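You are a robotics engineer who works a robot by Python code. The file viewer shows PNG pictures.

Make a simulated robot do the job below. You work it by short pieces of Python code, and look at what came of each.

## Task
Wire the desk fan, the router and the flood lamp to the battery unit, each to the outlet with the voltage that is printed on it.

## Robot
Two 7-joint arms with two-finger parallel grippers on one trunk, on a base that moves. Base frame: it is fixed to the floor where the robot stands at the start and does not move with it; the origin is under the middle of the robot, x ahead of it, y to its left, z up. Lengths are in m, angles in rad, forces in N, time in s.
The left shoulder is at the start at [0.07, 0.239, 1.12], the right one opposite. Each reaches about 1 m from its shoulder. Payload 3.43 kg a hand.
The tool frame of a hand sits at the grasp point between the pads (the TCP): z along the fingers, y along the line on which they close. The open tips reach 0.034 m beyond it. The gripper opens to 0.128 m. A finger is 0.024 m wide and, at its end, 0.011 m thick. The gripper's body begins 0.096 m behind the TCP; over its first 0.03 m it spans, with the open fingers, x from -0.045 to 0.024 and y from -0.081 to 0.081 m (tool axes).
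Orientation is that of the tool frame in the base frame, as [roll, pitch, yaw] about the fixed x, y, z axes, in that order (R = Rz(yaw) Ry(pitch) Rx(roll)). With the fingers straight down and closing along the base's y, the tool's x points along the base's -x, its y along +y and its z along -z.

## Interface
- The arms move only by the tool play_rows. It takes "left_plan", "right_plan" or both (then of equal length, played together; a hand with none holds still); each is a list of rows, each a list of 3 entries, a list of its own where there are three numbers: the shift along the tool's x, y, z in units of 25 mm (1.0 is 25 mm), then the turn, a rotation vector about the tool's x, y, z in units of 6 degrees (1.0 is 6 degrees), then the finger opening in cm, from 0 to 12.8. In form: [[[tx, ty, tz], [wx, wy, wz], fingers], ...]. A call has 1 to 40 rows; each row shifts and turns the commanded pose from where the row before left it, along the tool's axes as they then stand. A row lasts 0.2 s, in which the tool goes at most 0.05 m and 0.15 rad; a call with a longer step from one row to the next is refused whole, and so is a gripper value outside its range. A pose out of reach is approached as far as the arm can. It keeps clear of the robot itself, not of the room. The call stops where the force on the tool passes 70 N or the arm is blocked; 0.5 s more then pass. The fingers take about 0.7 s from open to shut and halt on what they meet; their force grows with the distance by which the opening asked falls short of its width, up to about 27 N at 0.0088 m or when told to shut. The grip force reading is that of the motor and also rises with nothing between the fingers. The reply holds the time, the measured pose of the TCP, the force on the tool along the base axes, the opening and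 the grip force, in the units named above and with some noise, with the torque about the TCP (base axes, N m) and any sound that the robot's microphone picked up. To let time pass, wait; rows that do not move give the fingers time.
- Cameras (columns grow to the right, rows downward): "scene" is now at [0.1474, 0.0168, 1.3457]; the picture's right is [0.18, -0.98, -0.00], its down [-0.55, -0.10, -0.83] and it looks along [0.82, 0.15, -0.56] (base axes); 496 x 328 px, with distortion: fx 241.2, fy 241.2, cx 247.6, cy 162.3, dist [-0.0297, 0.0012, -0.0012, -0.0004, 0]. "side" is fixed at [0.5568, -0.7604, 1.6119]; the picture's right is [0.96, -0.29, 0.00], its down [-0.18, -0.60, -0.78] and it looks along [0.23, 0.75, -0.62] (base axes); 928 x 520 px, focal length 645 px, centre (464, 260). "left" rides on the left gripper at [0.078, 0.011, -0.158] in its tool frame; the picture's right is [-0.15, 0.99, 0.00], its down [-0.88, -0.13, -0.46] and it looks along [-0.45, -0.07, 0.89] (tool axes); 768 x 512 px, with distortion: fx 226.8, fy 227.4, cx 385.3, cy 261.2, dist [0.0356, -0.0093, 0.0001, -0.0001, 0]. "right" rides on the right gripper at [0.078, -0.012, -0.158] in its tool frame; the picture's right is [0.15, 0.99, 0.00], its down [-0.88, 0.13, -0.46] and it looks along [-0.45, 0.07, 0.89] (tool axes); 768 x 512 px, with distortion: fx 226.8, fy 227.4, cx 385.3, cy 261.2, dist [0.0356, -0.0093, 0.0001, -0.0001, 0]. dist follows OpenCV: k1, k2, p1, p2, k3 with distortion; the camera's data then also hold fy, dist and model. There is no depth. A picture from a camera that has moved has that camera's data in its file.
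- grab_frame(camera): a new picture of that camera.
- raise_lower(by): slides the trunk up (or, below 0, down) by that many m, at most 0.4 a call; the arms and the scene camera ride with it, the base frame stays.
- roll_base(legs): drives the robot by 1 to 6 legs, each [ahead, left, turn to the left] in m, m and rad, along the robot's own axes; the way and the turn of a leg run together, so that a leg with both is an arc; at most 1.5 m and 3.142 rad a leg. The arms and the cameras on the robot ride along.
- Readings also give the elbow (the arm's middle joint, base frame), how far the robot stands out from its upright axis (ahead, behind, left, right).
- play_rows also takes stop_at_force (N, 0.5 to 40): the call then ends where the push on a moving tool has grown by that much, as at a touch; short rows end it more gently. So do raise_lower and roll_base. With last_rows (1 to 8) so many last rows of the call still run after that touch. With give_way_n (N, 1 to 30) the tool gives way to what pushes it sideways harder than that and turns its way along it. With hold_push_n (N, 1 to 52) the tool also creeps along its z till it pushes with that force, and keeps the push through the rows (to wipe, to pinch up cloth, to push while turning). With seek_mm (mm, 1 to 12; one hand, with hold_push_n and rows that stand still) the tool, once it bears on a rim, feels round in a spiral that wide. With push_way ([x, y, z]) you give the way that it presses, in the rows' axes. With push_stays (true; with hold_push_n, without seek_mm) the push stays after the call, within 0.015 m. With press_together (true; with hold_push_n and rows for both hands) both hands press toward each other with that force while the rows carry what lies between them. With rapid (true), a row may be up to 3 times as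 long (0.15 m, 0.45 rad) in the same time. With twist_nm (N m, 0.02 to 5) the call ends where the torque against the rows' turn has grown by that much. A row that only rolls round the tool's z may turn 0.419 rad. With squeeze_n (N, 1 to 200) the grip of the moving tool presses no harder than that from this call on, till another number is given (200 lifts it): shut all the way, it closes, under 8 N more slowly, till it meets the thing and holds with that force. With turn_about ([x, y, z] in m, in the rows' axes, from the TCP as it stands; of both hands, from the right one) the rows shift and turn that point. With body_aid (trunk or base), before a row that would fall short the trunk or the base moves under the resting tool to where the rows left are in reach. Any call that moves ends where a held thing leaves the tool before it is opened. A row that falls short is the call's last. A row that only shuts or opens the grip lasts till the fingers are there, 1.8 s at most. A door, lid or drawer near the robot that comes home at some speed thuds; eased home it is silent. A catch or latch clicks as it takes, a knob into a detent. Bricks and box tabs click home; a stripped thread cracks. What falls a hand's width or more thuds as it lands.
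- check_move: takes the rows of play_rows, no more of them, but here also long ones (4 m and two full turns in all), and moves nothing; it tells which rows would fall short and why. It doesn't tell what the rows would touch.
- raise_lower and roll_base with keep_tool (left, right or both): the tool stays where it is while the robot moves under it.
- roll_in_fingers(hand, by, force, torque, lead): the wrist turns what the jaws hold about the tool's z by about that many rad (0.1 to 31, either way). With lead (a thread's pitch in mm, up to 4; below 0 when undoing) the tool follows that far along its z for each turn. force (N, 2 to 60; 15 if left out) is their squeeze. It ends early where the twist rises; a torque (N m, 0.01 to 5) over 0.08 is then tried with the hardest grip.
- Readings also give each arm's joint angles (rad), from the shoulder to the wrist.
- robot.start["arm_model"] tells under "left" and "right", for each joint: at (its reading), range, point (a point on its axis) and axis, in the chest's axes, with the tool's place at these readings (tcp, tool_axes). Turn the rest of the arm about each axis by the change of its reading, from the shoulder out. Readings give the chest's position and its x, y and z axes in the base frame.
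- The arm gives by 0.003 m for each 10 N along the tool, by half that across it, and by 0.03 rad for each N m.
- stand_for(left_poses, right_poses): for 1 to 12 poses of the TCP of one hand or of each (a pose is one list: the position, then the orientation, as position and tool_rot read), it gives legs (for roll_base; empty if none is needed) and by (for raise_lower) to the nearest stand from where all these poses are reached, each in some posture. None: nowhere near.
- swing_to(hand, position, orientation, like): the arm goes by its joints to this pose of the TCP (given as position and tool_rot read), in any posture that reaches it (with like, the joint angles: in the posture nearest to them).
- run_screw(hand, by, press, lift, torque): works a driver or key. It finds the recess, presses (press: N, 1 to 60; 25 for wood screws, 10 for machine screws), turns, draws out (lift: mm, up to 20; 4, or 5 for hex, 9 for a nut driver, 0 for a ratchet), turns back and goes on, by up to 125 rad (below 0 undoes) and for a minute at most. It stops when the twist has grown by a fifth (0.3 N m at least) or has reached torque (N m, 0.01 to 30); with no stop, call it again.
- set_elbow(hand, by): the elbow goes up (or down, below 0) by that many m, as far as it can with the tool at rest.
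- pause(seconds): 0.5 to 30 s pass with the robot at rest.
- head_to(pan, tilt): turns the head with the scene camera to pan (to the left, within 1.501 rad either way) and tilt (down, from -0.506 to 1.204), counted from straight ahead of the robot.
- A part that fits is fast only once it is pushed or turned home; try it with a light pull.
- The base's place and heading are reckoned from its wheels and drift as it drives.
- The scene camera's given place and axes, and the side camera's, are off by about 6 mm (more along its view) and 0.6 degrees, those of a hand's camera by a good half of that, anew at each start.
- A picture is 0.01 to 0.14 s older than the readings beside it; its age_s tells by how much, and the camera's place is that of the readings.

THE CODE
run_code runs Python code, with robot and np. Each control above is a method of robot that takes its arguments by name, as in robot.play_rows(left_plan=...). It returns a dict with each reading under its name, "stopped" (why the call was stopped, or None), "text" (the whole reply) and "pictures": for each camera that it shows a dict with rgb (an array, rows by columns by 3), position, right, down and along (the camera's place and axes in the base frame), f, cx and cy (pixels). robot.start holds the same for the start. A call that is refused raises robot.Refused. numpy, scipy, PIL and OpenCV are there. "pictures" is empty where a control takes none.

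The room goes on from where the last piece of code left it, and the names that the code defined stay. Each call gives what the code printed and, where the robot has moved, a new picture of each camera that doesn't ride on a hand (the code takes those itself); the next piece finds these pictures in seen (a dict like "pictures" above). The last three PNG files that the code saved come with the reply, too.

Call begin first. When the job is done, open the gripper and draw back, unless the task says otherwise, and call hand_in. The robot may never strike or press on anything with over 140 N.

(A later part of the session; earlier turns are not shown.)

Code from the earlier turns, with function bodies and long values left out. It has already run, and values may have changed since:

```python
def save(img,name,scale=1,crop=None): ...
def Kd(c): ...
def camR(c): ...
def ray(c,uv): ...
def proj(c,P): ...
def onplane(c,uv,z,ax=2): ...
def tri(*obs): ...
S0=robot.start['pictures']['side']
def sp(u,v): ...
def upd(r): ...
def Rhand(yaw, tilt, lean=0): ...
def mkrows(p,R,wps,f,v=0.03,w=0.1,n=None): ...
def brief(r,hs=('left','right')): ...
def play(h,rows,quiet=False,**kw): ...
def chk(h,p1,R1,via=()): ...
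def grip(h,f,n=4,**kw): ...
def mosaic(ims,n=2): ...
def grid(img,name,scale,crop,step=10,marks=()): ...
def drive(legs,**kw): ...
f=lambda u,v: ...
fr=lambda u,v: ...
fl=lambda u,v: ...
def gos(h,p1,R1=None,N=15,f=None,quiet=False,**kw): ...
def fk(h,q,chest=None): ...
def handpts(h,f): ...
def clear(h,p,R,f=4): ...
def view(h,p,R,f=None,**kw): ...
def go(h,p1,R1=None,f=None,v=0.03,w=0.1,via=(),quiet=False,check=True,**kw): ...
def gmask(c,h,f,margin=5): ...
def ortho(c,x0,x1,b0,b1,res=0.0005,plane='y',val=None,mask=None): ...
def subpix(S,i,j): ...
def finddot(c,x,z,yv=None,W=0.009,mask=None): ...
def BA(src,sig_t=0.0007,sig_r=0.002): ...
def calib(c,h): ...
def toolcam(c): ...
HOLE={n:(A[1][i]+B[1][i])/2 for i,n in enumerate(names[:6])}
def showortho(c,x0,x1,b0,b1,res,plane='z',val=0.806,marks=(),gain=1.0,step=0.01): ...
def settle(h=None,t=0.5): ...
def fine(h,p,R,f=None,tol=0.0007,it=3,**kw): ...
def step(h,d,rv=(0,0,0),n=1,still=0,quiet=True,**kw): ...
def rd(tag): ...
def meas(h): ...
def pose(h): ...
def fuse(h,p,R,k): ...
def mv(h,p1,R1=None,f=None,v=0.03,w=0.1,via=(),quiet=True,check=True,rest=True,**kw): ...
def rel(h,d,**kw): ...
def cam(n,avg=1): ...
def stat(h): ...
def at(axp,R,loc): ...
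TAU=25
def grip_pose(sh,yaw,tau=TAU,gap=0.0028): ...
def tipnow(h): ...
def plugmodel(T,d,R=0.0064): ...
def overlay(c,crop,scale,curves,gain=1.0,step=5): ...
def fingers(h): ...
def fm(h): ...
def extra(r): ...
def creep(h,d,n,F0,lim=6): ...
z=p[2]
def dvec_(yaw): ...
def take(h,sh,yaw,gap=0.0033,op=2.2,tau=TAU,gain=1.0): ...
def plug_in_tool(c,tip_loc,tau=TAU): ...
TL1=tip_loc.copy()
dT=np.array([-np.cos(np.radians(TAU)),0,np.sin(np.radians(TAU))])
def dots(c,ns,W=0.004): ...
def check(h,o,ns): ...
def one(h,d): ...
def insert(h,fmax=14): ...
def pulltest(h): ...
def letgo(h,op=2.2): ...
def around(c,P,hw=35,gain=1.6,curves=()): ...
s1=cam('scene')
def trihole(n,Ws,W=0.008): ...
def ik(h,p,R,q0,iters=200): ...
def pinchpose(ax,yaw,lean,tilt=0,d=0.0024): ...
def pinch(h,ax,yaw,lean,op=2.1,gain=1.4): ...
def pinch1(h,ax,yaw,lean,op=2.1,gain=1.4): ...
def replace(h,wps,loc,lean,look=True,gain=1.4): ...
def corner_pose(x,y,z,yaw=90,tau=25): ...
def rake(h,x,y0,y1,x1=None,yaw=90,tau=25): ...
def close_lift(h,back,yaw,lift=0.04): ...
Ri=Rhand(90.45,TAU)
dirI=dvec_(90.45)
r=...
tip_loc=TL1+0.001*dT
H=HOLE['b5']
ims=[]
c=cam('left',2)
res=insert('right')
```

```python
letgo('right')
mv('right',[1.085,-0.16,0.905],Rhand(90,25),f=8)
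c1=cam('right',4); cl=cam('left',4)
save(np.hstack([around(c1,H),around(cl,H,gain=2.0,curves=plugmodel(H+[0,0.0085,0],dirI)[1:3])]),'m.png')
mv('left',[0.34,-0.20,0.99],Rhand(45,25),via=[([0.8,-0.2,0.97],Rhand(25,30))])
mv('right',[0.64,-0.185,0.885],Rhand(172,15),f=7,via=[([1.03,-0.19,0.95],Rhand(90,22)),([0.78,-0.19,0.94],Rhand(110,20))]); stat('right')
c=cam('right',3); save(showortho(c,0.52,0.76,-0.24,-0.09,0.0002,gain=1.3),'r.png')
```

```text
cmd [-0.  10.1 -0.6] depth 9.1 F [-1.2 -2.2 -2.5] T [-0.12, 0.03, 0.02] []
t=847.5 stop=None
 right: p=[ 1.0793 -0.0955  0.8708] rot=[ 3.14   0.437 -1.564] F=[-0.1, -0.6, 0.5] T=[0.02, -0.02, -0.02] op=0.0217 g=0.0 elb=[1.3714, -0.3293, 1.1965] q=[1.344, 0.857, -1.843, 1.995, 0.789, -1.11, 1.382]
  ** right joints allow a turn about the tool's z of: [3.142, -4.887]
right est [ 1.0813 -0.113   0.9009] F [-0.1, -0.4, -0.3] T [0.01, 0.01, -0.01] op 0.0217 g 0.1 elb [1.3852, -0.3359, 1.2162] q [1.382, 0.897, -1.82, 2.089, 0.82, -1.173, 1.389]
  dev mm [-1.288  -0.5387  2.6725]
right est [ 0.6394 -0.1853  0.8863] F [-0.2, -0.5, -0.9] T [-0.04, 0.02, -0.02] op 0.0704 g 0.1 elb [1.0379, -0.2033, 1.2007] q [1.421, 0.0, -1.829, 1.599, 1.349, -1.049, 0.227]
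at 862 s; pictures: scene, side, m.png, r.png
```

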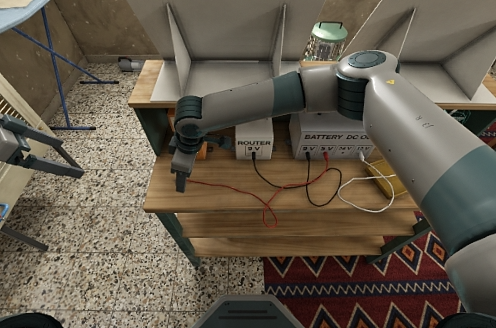

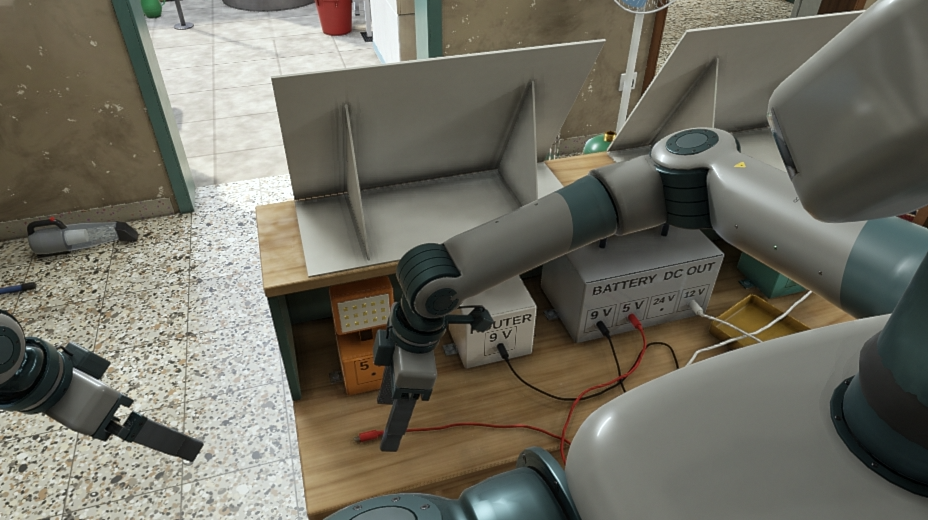

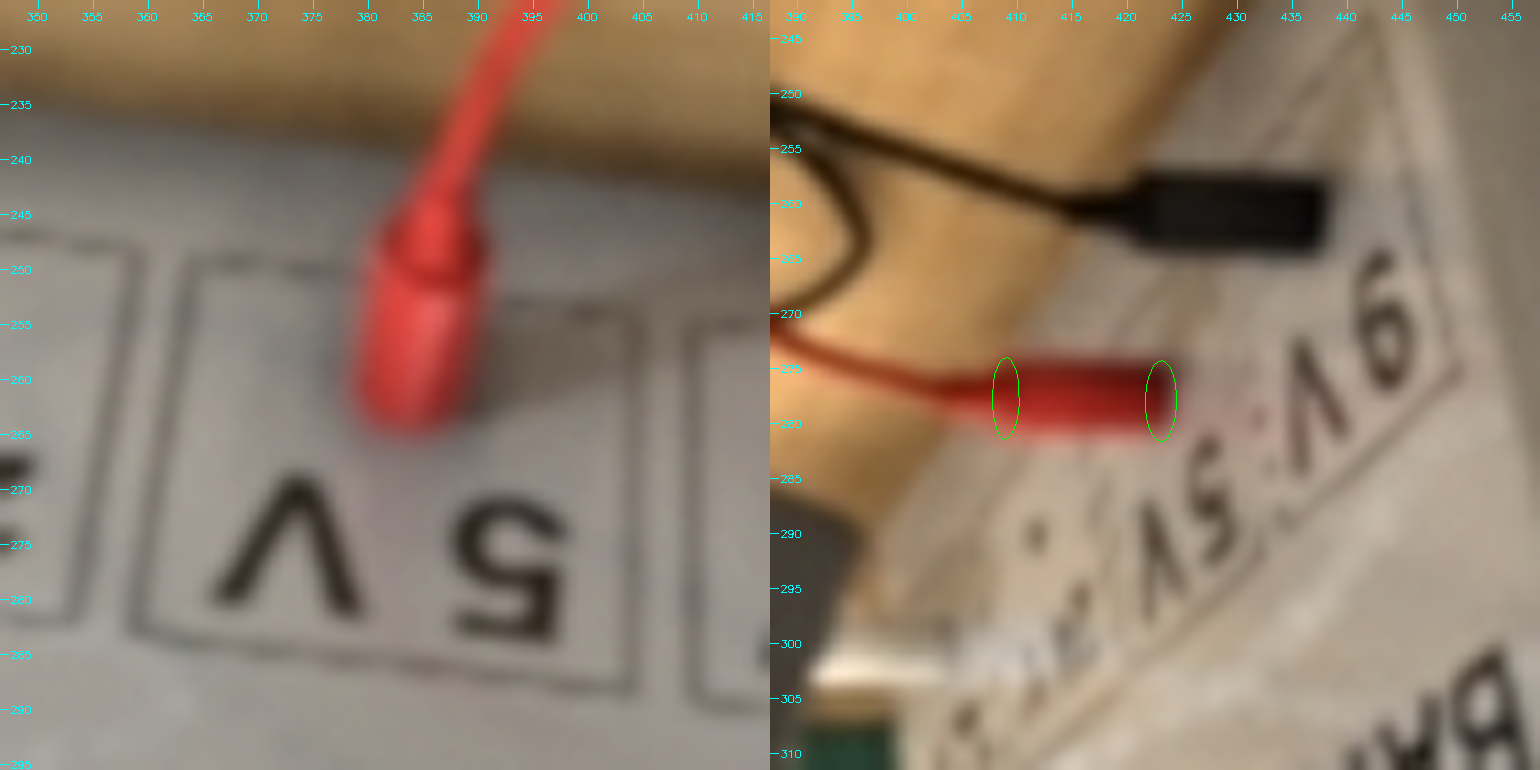

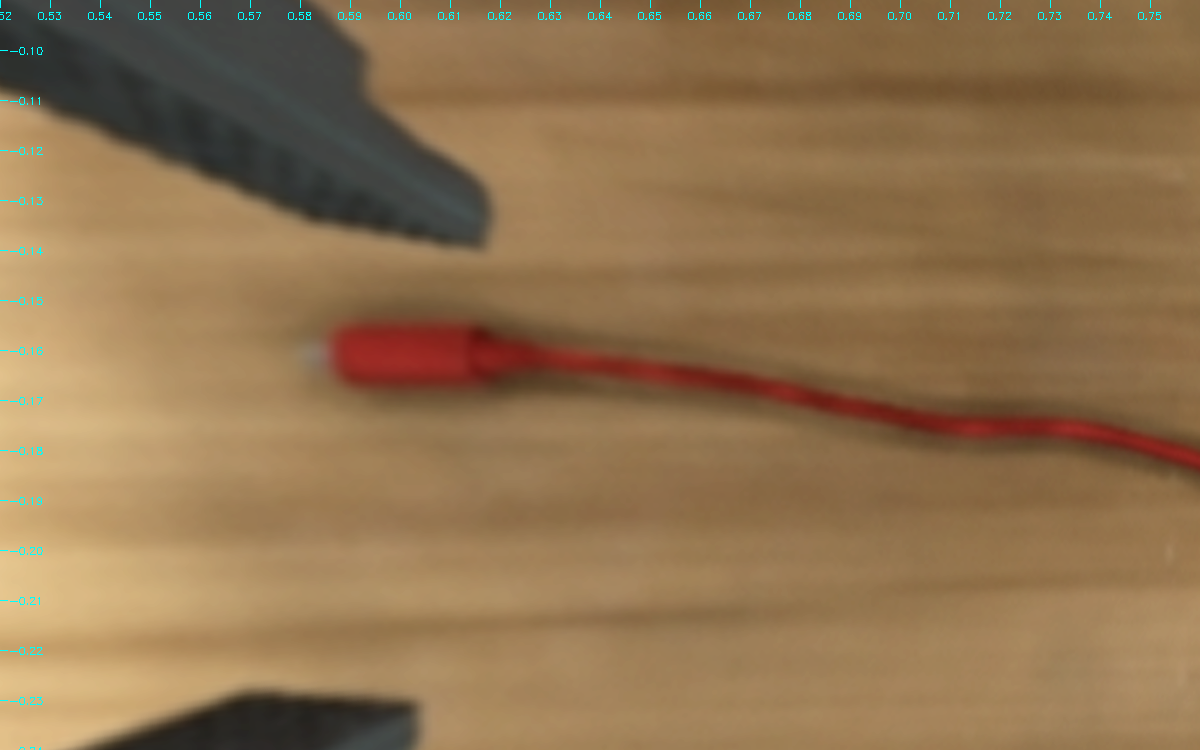

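```python
Sx=dict(S0); Sx['position']=S0['position']+np.array([0.010,-0.008,0.003])
pts=[tri((Sx,sp(*a)),(s1,f(*b))) for a,b in [((95,412),(432,333)),((238,385),(503,333)),((80,322),(422,291)),((228,292),(499,291))]]
for P in pts: print(P)
assert max(-P[0][1] for P in pts)<0.070
pg,Rg=grip_pose((0.590,-0.161),178,TAU,0.0035)
mv('right',pg+[0.01,-0.018,0.025],Rg,f=2.1,w=0.07,v=0.015)
take('right',(0.590,-0.1608),178,op=2.1,gain=1.3,gap=0.0035)
```

```text
(array([ 0.5866, -0.0508,  0.9136]), [0.003460336809142141, 0.0034603368091421227])
(array([ 0.6753, -0.0471,  0.9088]), [0.0027423272588064872, 0.002742327258806205])
(array([ 0.5872, -0.0387,  0.9751]), [0.004370692731588533, 0.004370692731588631])
(array([ 0.6772, -0.0314,  0.9691]), [0.004893902832450085, 0.0048939028324502054])
{'fing_y': np.float64(0.0553), 'fing_z': np.float64(0.0), 'body_y': np.float64(0.0018), 'body_z': np.float64(0.1102)}
t=869.5 stop=stopped in row 20 (right hand): the force on the tool changed by as much as was asked; the commanded pose now lies on the row's line, as far along as the tool got
 right: p=[ 0.6199 -0.1615  0.836 ] rot=[ 3.138  0.434 -0.039] F=[0.6, -0.3, -0.4] T=[0.0, 0.03, 0.03] op=0.021 g=0.0 elb=[1.0473, -0.2135, 1.15] q=[1.286, 0.021, -1.822, 1.452, 1.339, -0.846, -0.047]
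  ** right joints allow a turn about the tool's z of: [3.491, -2.967] | stopped in row 20 (right hand): the force on the tool changed by as much as was asked; the commanded pose now lies on the row's line, as far along as the tool got
right est [ 0.6187 -0.1616  0.8356] F [-0.7, 0.1, -0.1] T [0.02, 0.02, -0.01] op 0.021 g 0.0 elb [1.0473, -0.2135, 1.15] q [1.285, 0.021, -1.822, 1.452, 1.337, -0.846, -0.049]
aim [ 0.6187 -0.1618  0.8359]
at 870 s; pictures: scene, side, m.png
```

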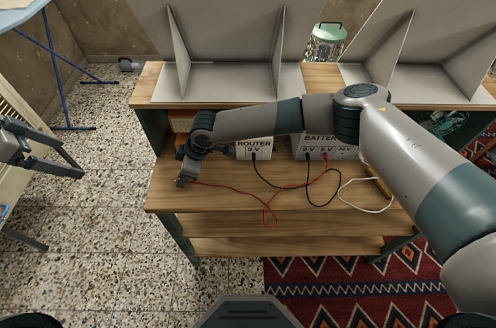

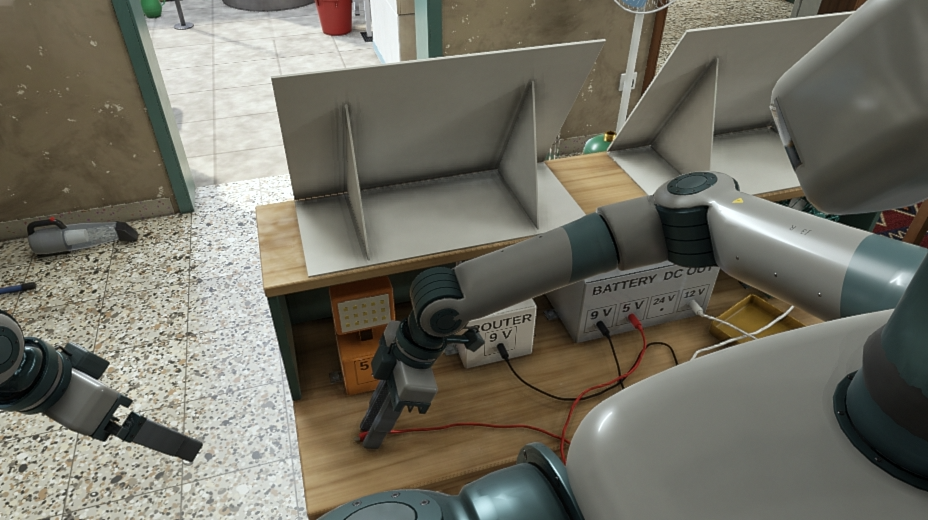

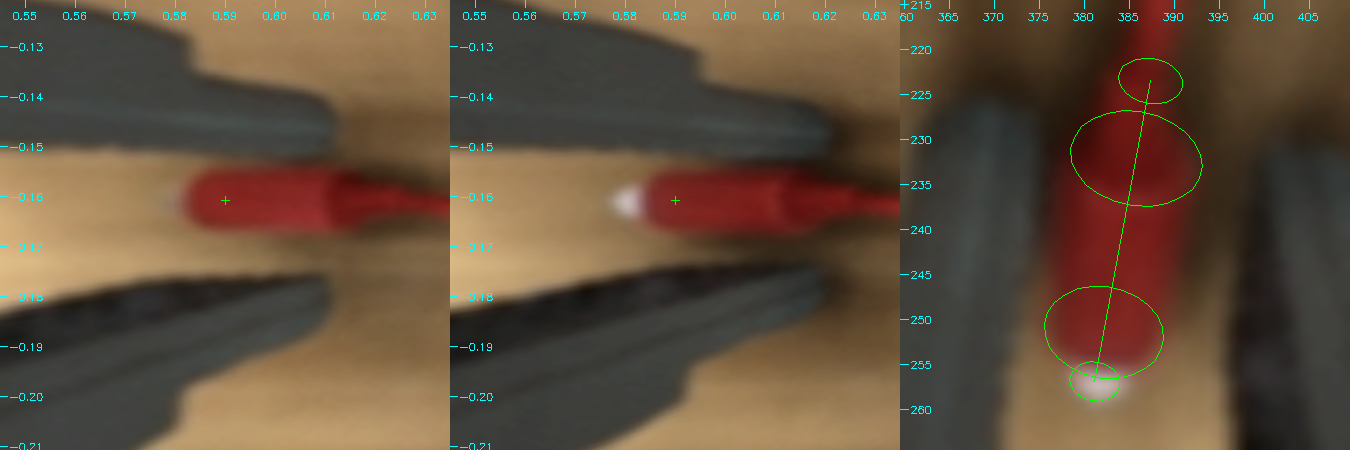

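```python
grip('right',0,n=5)
p,R=pose('right')
mv('right',p+[0,-0.018,0.04],v=0.008,via=[(p+[0,-0.001,0.01],R)]); stat('right')
tip_loc=TL1+0.001*dT; H=HOLE['lamp']
mv('right',[0.632,-0.16,0.878],Ri,v=0.01,w=0.06,via=[([0.63,-0.18,0.878],Rhand(135,TAU))]); stat('right')
mv('left',[0.44,-0.185,0.90],Rhand(20,35)); stat('left')
mv('right',H+[0,-0.02,0.003]-Ri@tip_loc,Ri,v=0.006)
mv('right',H+[0,-0.006,0]-Ri@tip_loc,Ri,v=0.004); stat('right')
check('right','left',['lamp'])
save(cam('scene')['rgb'],'c.png',4,(130,90,460,250))
```

```text
t=871.4 stop=None
 right: p=[ 0.6201 -0.1614  0.8357] rot=[ 3.14   0.434 -0.037] F=[-0.2, 0.0, 0.4] T=[0.02, 0.02, -0.04] op=0.0117 g=27.6 elb=[1.0473, -0.2135, 1.15] q=[1.285, 0.021, -1.822, 1.454, 1.335, -0.846, -0.045]
  ** right joints allow a turn about the tool's z of: [3.491, -2.967]
right est [ 0.619  -0.1796  0.8758] F [0.1, -0.1, -1.1] T [0.02, 0.0, -0.03] op 0.0118 g 26.6 elb [1.0576, -0.2061, 1.17] q [1.339, 0.044, -1.794, 1.573, 1.316, -0.897, 0.051]
right est [ 0.632  -0.1599  0.8782] F [0.2, 0.0, -0.5] T [0.0, -0.02, -0.03] op 0.0118 g 27.1 elb [0.9812, -0.2326, 1.1176] q [1.187, -0.133, -1.665, 1.571, 0.759, -1.588, 1.724]
left est [ 0.4397 -0.1851  0.8995] F [-0.6, -0.3, -0.5] T [0.0, 0.02, 0.02] op 0.1279 g 0.1 elb [0.1799, -0.5151, 1.2019] q [0.885, 1.34, -1.265, 1.888, 1.787, -0.831, -0.899]
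right est [ 0.6311 -0.1163  0.8695] F [-0.1, -0.1, -0.9] T [0.0, 0.04, -0.03] op 0.0119 g 26.9 elb [0.9799, -0.2325, 1.1193] q [1.194, -0.138, -1.66, 1.435, 0.768, -1.496, 1.628]
right {}
left {'lamp': array([ 1.49,  0.  , -0.91])}
at 886 s; pictures: scene, side, m.png, c.png
```

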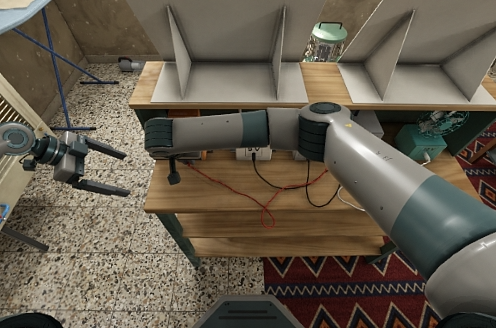

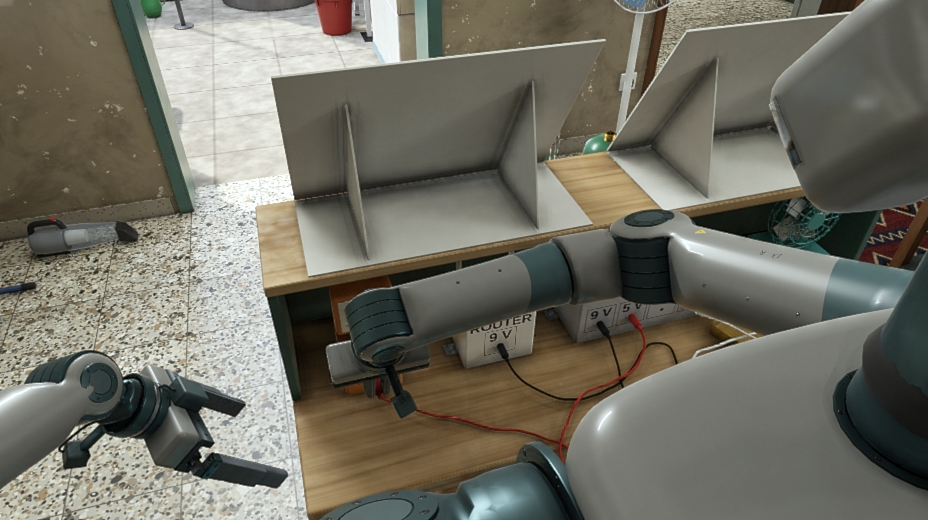

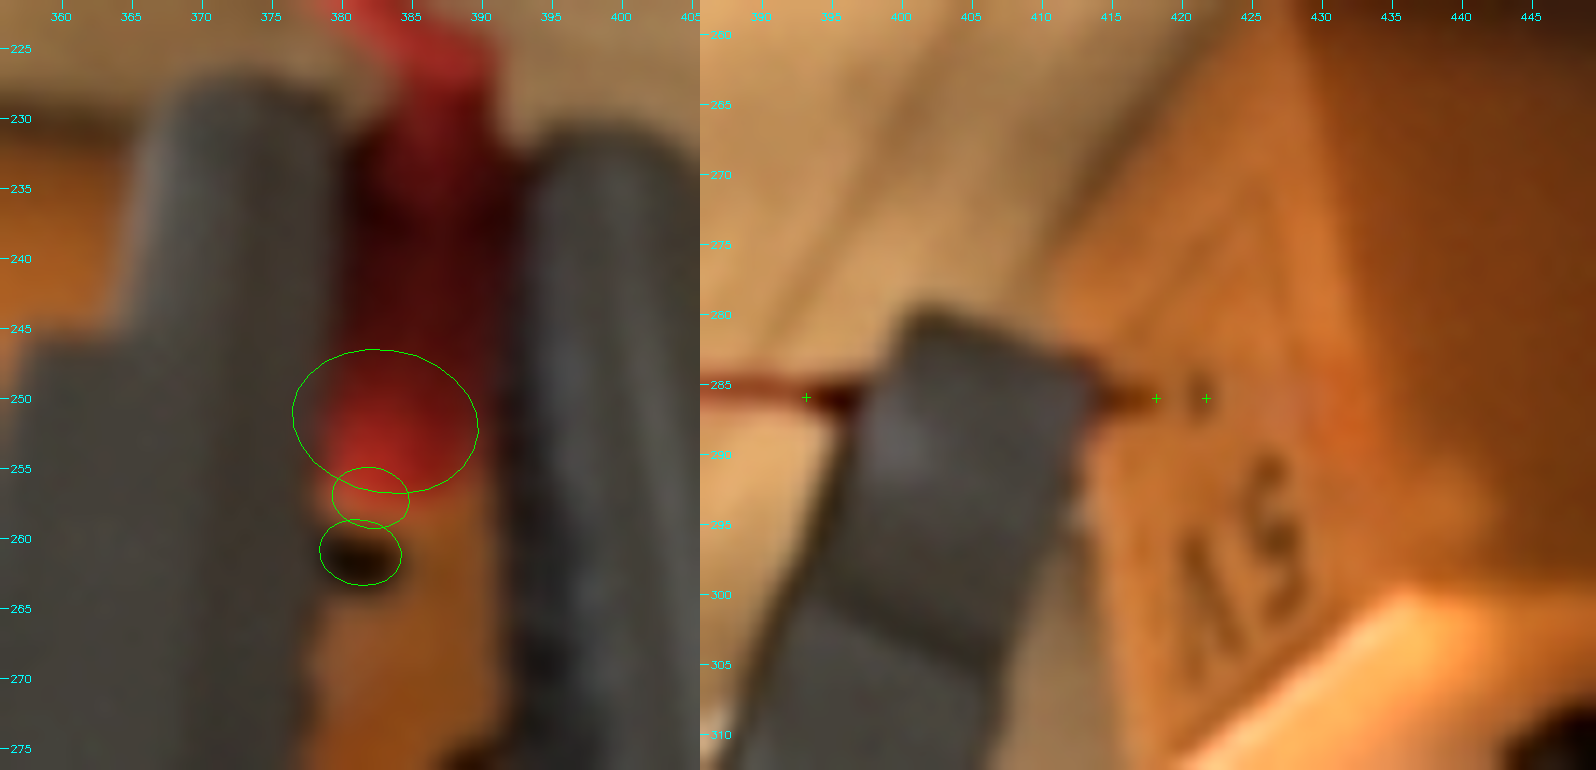

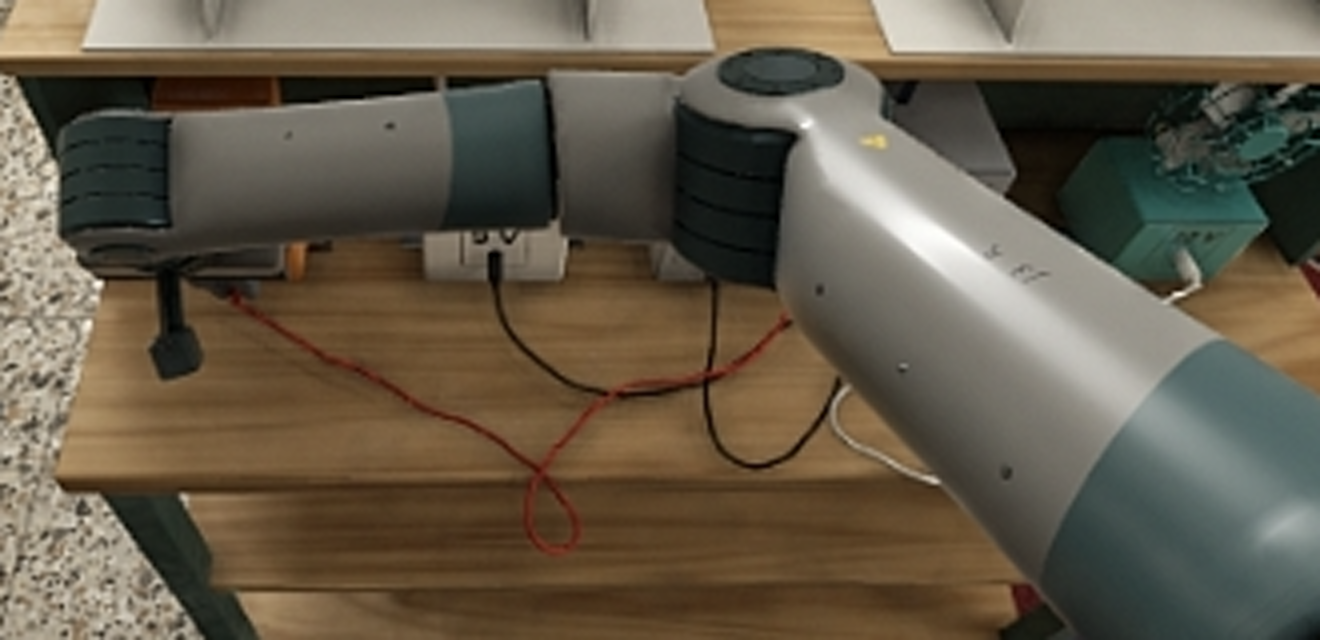

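```python
print(stat() if callable(stat) and stat.__code__.co_argcount==0 else '')
rel('right',[0,0.003,0],v=0.002)
res=insert('right'); print(res)
if res=='home': pulltest('right')
```

```text
cmd [ 0.  -2.4 -0.1] depth -2.0 F [-0.7  0.1 -0.5] T [0.01, 0.06, -0.01] []
cmd [ 0.  -1.4 -0.1] depth -0.6 F [-0.1 -1.9 -2.5] T [-0.09, 0.01, -0.04] []
cmd [-0.  -0.4 -0.3] depth -0.2 F [ 0.1 -0.9 -1.9] T [-0.14, -0.02, -0.03] []
cmd [-0.   0.6 -0.3] depth 0.1 F [-0.9 -2.4  0.7] T [-0.04, -0.02, -0.02] []
cmd [-0.   1.6 -0.3] depth 0.7 F [ 1.  -4.2 -1.4] T [-0.1, 0.02, 0.0] []
cmd [-0.   2.6 -0.3] depth 1.3 F [ 0.3 -5.1 -1.8] T [-0.17, -0.03, 0.0] []
cmd [-0.   3.6 -0.3] depth 1.6 F [ 1.2 -4.5 -1.7] T [-0.21, -0.04, -0.03] []
cmd [-0.   4.6 -0.3] depth 2.6 F [ 0.5 -5.2 -1.3] T [-0.22, 0.01, -0.01] []
cmd [-0.1  5.6 -0.3] depth 2.9 F [ 2.  -7.2  1. ] T [-0.14, -0.03, -0.04] []
cmd [-0.1  6.6 -0.3] depth 3.4 F [ 2.5 -7.8  0.1] T [-0.17, -0.09, -0.06] []
cmd [ 0.1  7.6 -0.3] depth 3.4 F [ 2.5 -9.3  1. ] T [-0.23, -0.06, -0.07] []
cmd [ 0.3  8.6 -0.3] depth 6.5 F [ 1.6 -7.3  1. ] T [-0.16, -0.04, -0.05] []
cmd [ 0.3  9.6 -0.3] depth 6.6 F [ 2.6 -8.   2.1] T [-0.18, -0.09, -0.05] []
cmd [ 0.5 10.6 -0.3] depth 7.2 F [ 2.8 -8.3 -1.1] T [-0.27, -0.06, -0.05] ['heard: snap']
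cmd [ 0.7 11.6 -0.3] depth 7.8 F [ 0.4 -8.4 -1.4] T [-0.26, -0.07, -0.04] []
cmd [ 0.7 12.6 -0.3] depth 7.7 F [  1.3 -10.2   0.8] T [-0.28, -0.04, -0.03] []
cmd [ 0.7 13.6 -0.3] depth 9.1 F [  0.8 -10.9  -0.9] T [-0.31, -0.04, -0.01] []
cmd [ 0.7 14.6 -0.3] depth 9.1 F [  1.8 -14.2  -1.2] T [-0.39, -0.04, -0.01] []
home
cmd [ 0.7 12.6 -0.3] depth 9.1 F [ 0.5 -9.9 -1.1] T [-0.29, -0.02, -0.01] []
cmd [ 0.7 10.6 -0.3] depth 9.3 F [-0.7 -5.8 -2. ] T [-0.23, 0.03, 0.02] []
cmd [ 0.7  8.6 -0.3] depth 9.3 F [-2.4 -0.4 -1.8] T [-0.09, 0.05, 0.09] []
cmd [ 0.7  7.8 -0.3] depth 9.3 F [-2.6 -0.9 -3.3] T [-0.07, 0.05, 0.08] []
cmd [ 0.7  7.  -0.3] depth 8.3 F [-1.5  1.7 -2. ] T [0.0, 0.05, 0.11] []
cmd [ 0.7  6.2 -0.3] depth 8.1 F [-2.6  5.  -1.6] T [0.05, 0.08, 0.11] []
cmd [ 0.7  9.7 -0.3] depth 8.9 F [-2.2 -2.  -0.9] T [-0.09, 0.05, 0.08] []
cmd [ 0.7 10.7 -0.3] depth 8.2 F [-0.7 -4.3 -0.3] T [-0.15, 0.04, 0.06] []
cmd [ 0.7  7.7 -0.3] depth 8.0 F [-3.2 -0.9 -2.5] T [-0.13, 0.07, 0.1] []
at 920 s; pictures: scene, side
```

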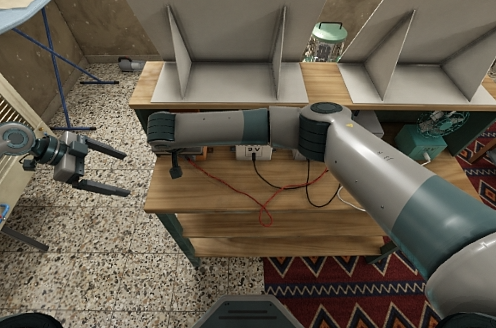

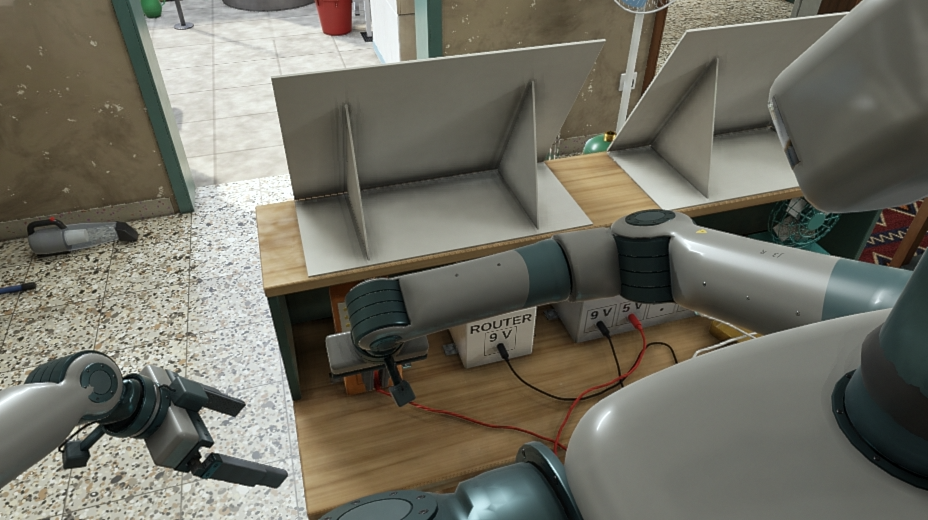

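```python
letgo('right'); mv('right',[0.635,-0.16,0.905],Rhand(90,25),f=8)
c1=cam('right',4); cl=cam('left',4)
save(np.hstack([around(c1,H),around(cl,H,gain=2.0,curves=plugmodel(H+[0,0.0085,0],dirI)[1:3])]),'m.png')
save(np.hstack([around(c1,H),around(cl,H,gain=2.0)]),'m2.png')
```

```text
cmd [-0.2  8.2 -0.3] depth 8.2 F [ 0.   0.2 -1.9] T [-0.08, 0.02, 0.02] []
t=922.0 stop=None
 right: p=[ 0.6303 -0.1025  0.8701] rot=[ 3.137  0.434 -1.566] F=[-0.1, -0.2, 0.5] T=[0.0, -0.01, 0.02] op=0.0215 g=0.2 elb=[0.9766, -0.2359, 1.1248] q=[1.194, -0.138, -1.639, 1.388, 0.775, -1.471, 1.583]
  ** right joints allow a turn about the tool's z of: [1.92, -4.887]
right est [ 0.6312 -0.1188  0.9009] F [-0.4, 0.6, 0.1] T [-0.04, 0.01, 0.01] op 0.0215 g 0.0 elb [0.9827, -0.2246, 1.1345] q [1.23, -0.129, -1.621, 1.482, 0.806, -1.543, 1.63]
at 926 s; pictures: scene, side, m.png, m2.png
```

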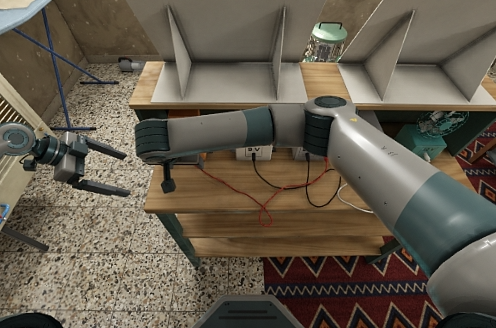

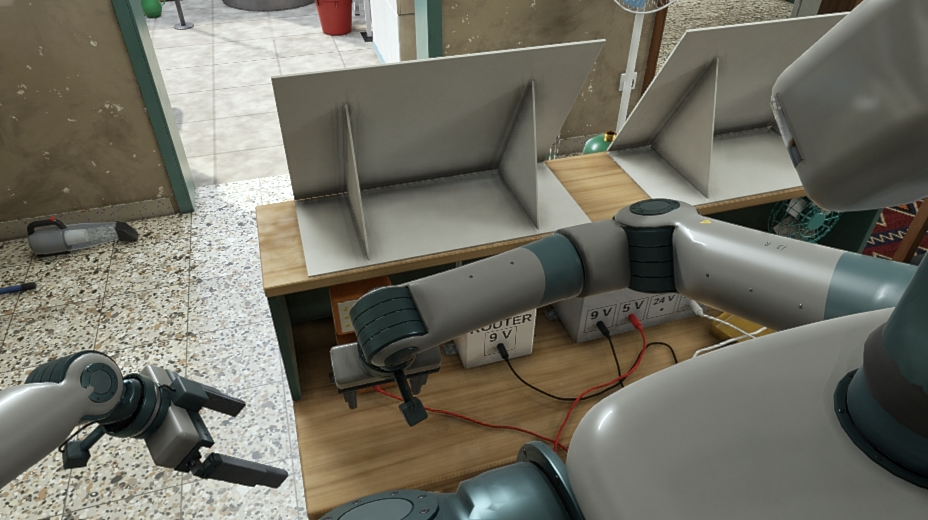

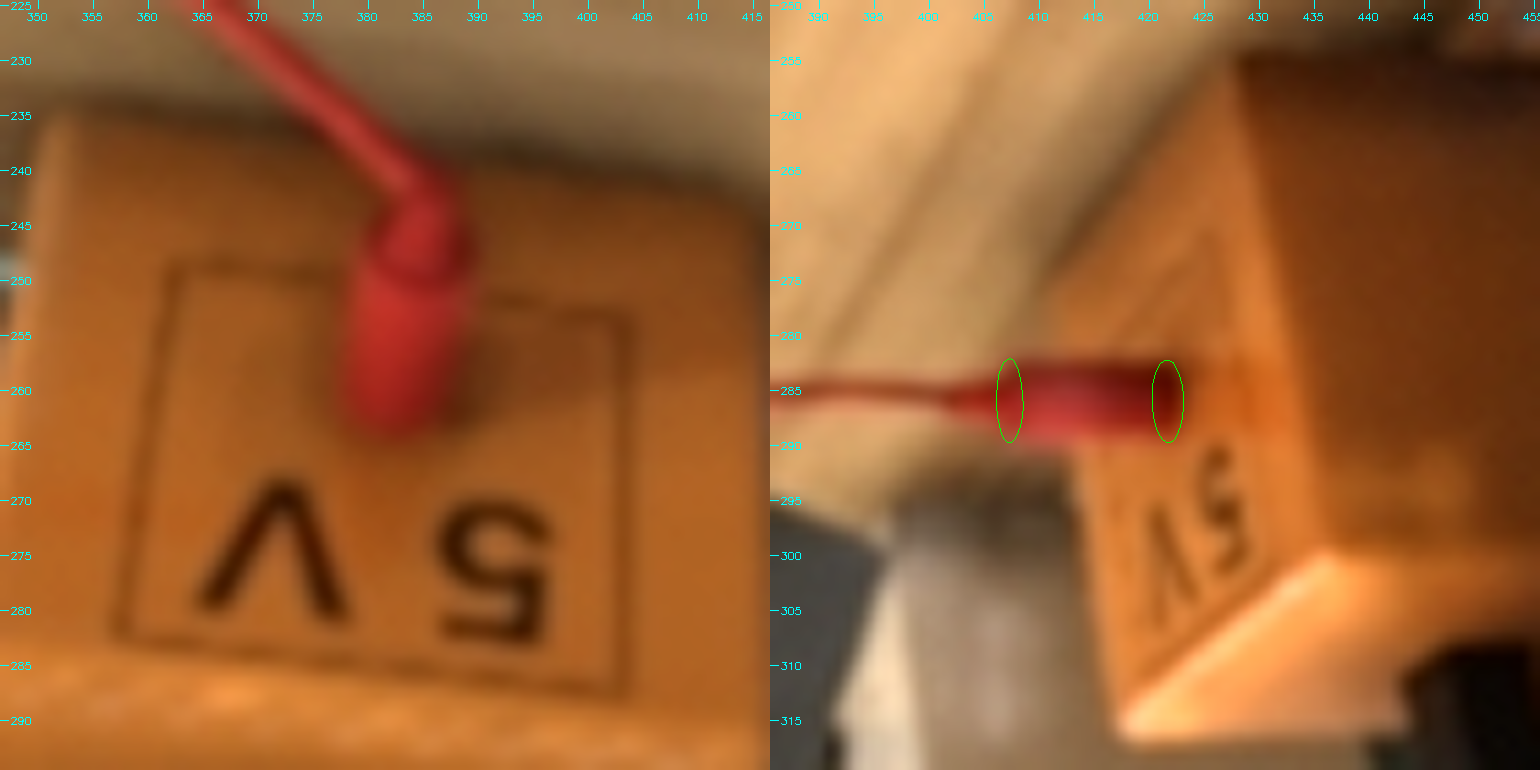

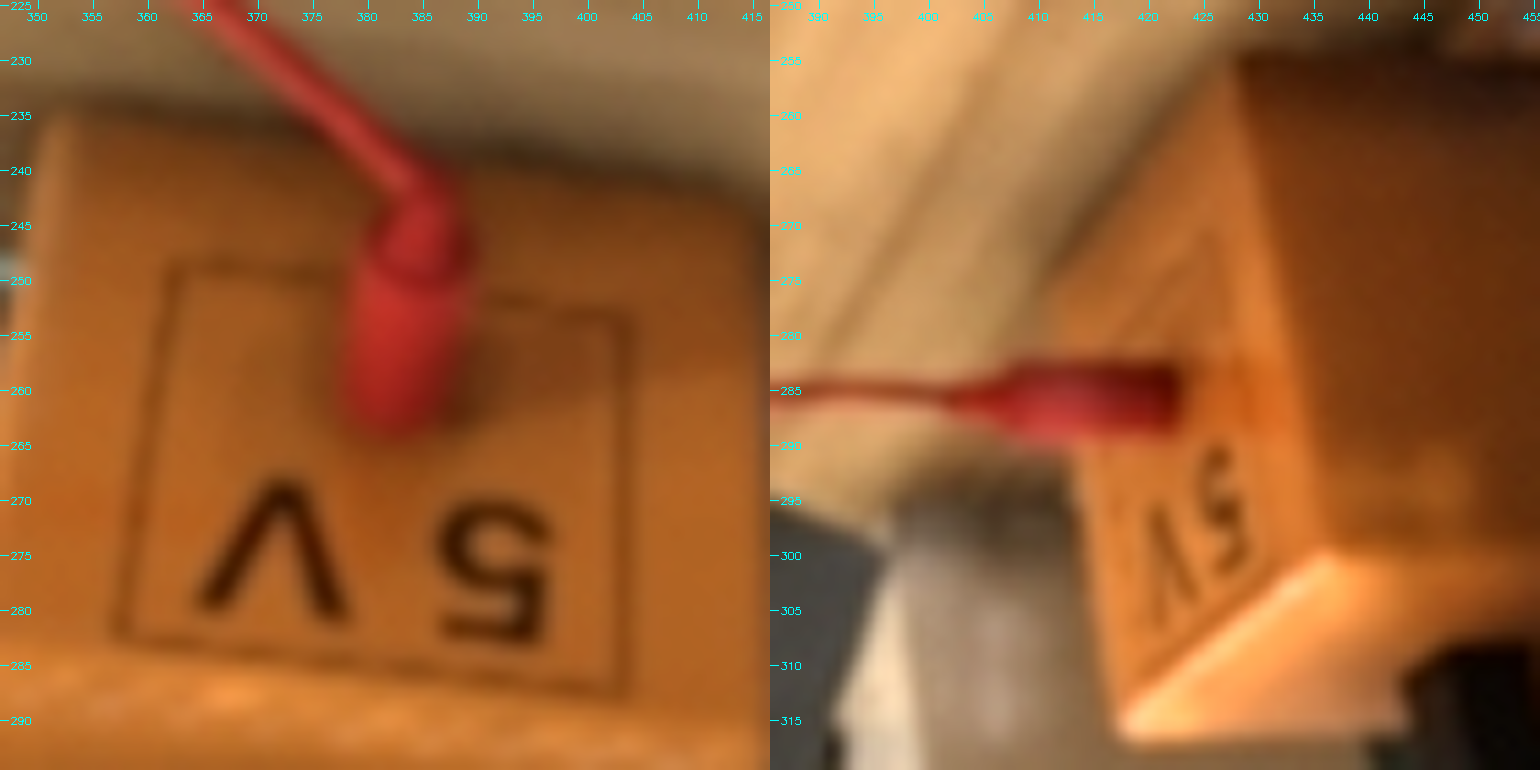

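```python
mv('left',[0.34,-0.20,0.99],Rhand(45,25),f=12.8)
mv('right',[0.70,-0.20,0.97],Rhand(90,25),f=8)
mv('right',[0.85,-0.19,0.96],Rhand(90,25),f=8)
ca=cam('right',4)
mv('right',[1.08,-0.19,0.96],Rhand(90,25),f=8)
cb=cam('right',4)
print({k:np.round(v,4) for k,v in HOLE.items()})
save(ca['rgb'][::-1,::-1],'a.png',2)
save(cb['rgb'][::-1,::-1],'b.png',2)
```

```text
dev mm [-0.1941  0.1692  3.0876]
{'rout': array([ 0.84  , -0.0713,  0.8406]), 'b9': array([ 1.02  , -0.0698,  0.8406]), 'b5': array([ 1.08  , -0.0693,  0.8406]), 'b24': array([ 1.14  , -0.0688,  0.8406]), 'b12': array([ 1.2   , -0.0683,  0.8406]), 'fan': array([ 1.4328, -0.0682,  0.8408]), 'lamp': array([ 0.63  , -0.0728,  0.8406])}
at 934 s; pictures: scene, side, a.png, b.png
```

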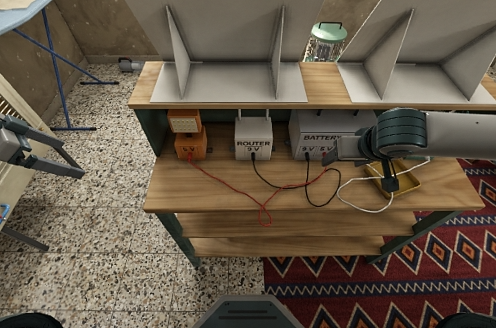

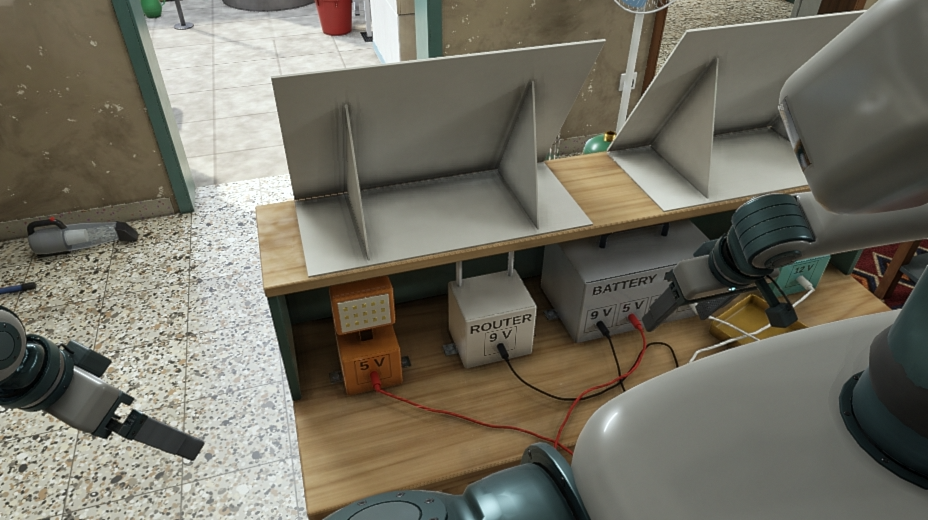

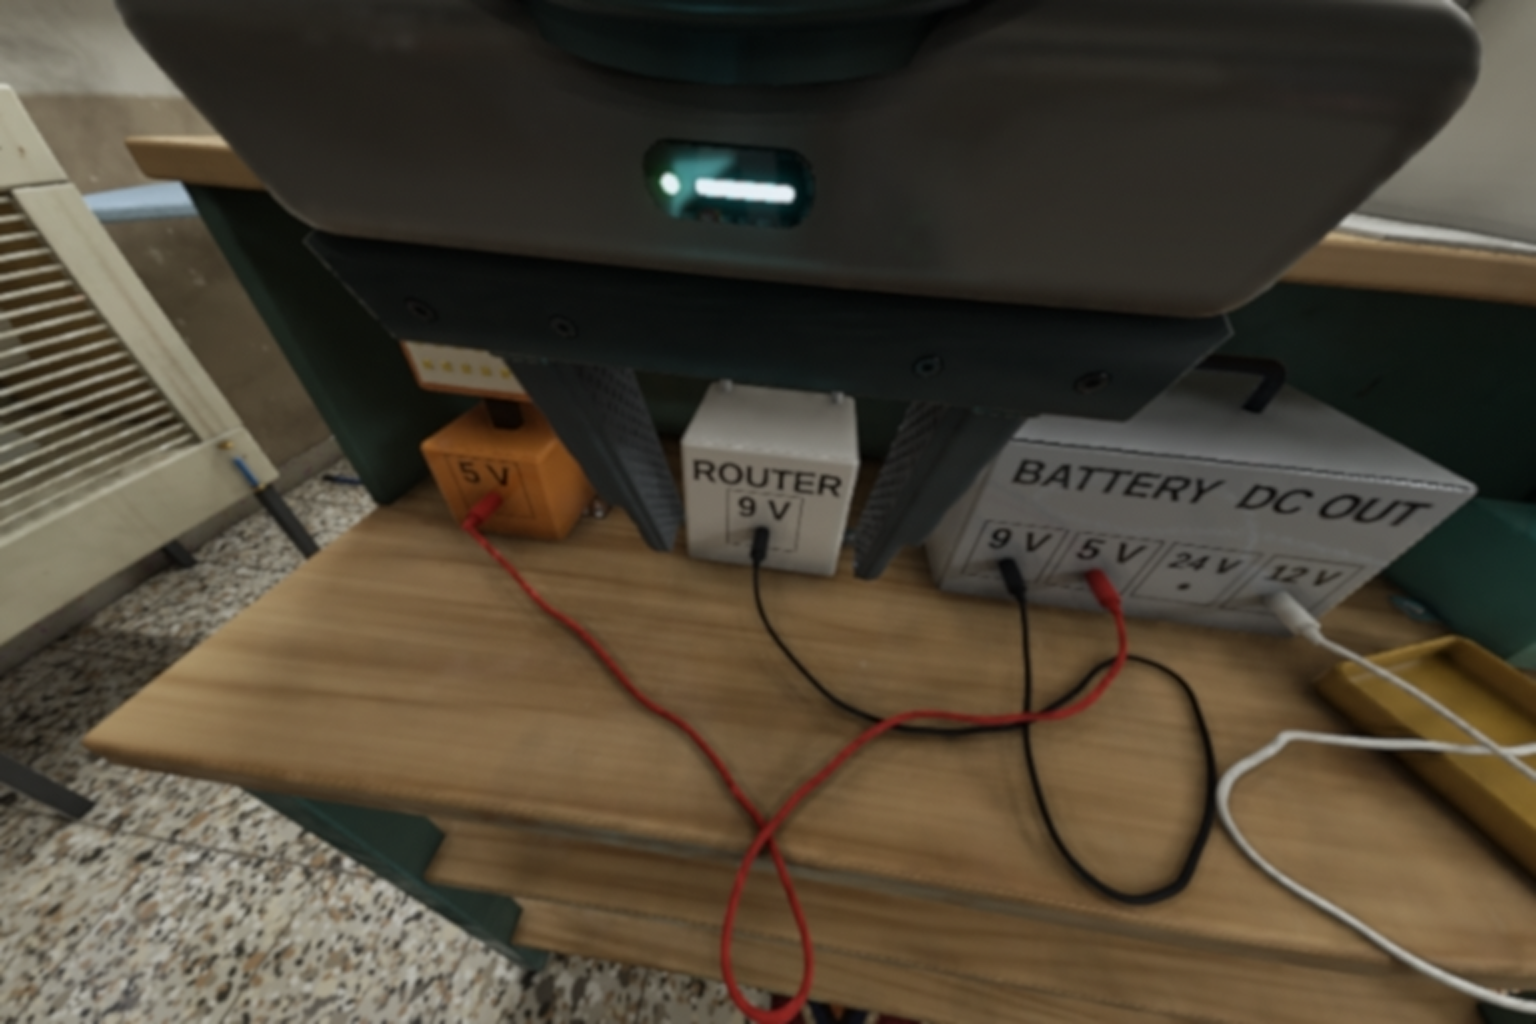

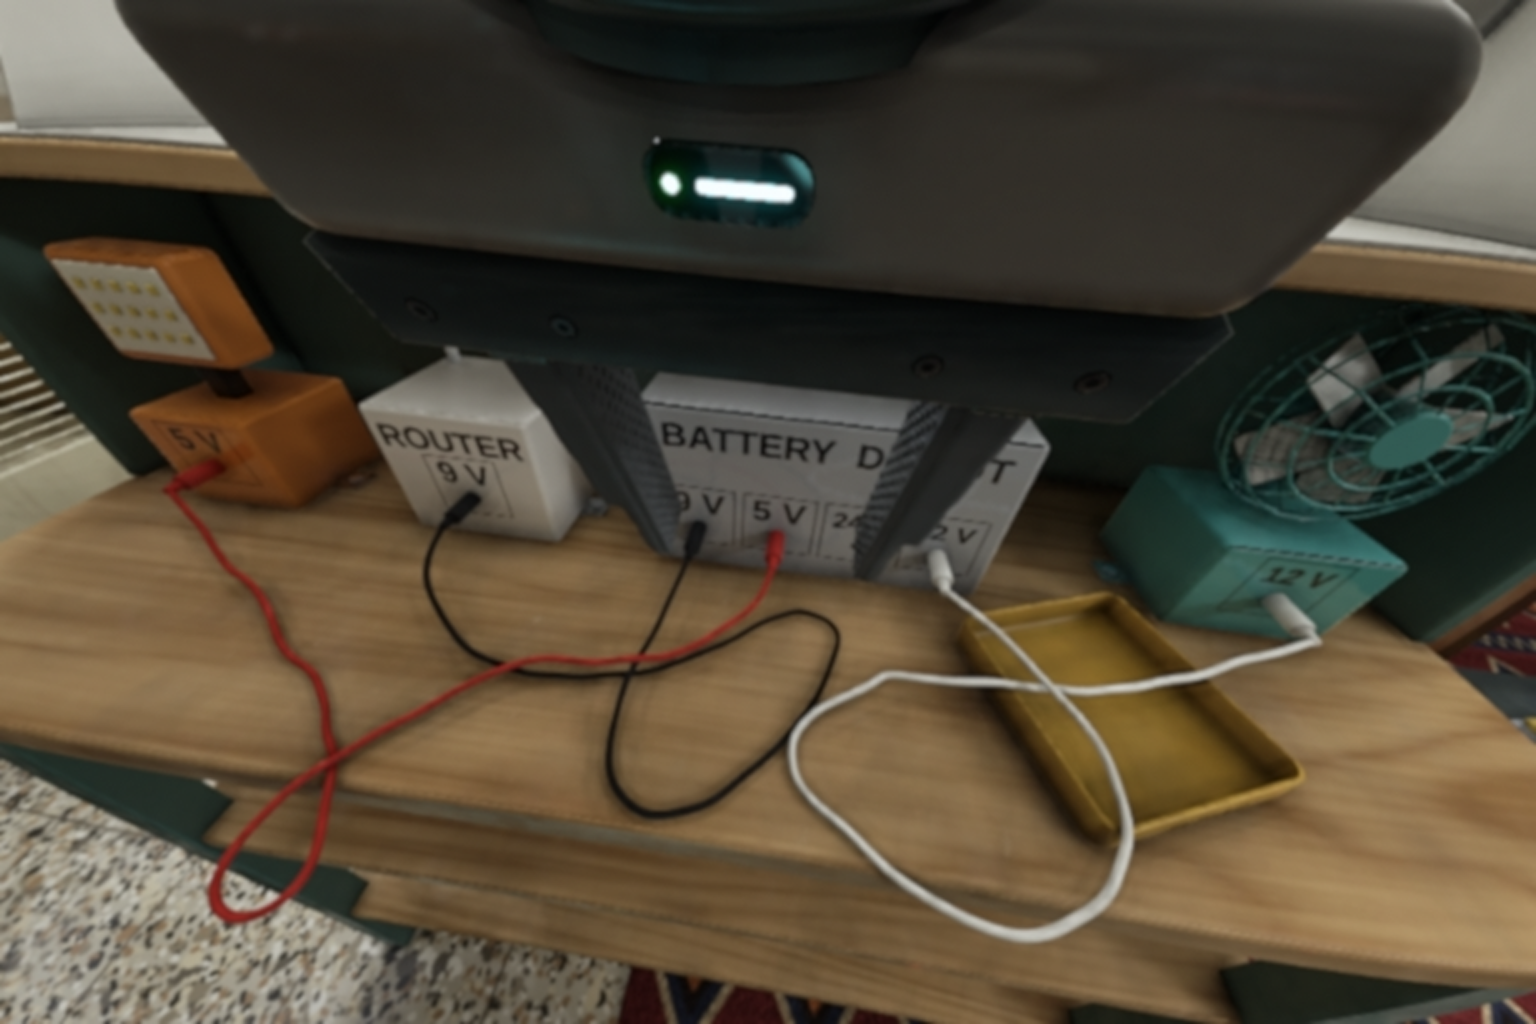

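```python
import cv2
mv('right',[1.08,-0.23,1.02],Rhand(90,25),f=12.8)
r=robot.pause(seconds=3.0); print(r['text'][:900])
def z(c,k):
    im=around(c,HOLE[k],gain=1.5)
    return cv2.resize(np.ascontiguousarray(im[::-1,::-1]),(500,500),interpolation=cv2.INTER_AREA)
top=np.hstack([z(cb,'lamp'),z(cb,'rout'),z(cb,'fan')])
bot=np.hstack([z(ca,'b5'),z(ca,'b9'),z(ca,'b12')])
save(np.vstack([top,bot]),'m.png')
cc=cam('right',4)
save(cc['rgb'][::-1,::-1],'b.png',2)
```

```text
Traceback (most recent call last):
  File "code89", line 2, in <module>
    mv('right',[1.08,-0.23,1.02],Rhand(90,25),f=12.8)
    ~~^^^^^^^^^^^^^^^^^^^^^^^^^^^^^^^^^^^^^^^^^^^^^^^
  File "code35", line 21, in mv
    if 'every row is in reach' not in t: raise RuntimeError(t)
                                         ^^^^^^^^^^^^^^^^^^^^^
RuntimeError: right hand would fall short: row 2 (row 2: joint 4 at its end (1 is at the shoulder); short by 0.018 m and 0.0 rad; the last pose is in reach with the trunk moved by 0.05 m; with body_aid the robot looks for a place from which the rows are in reach)
at 934 s; pictures: scene, side
```

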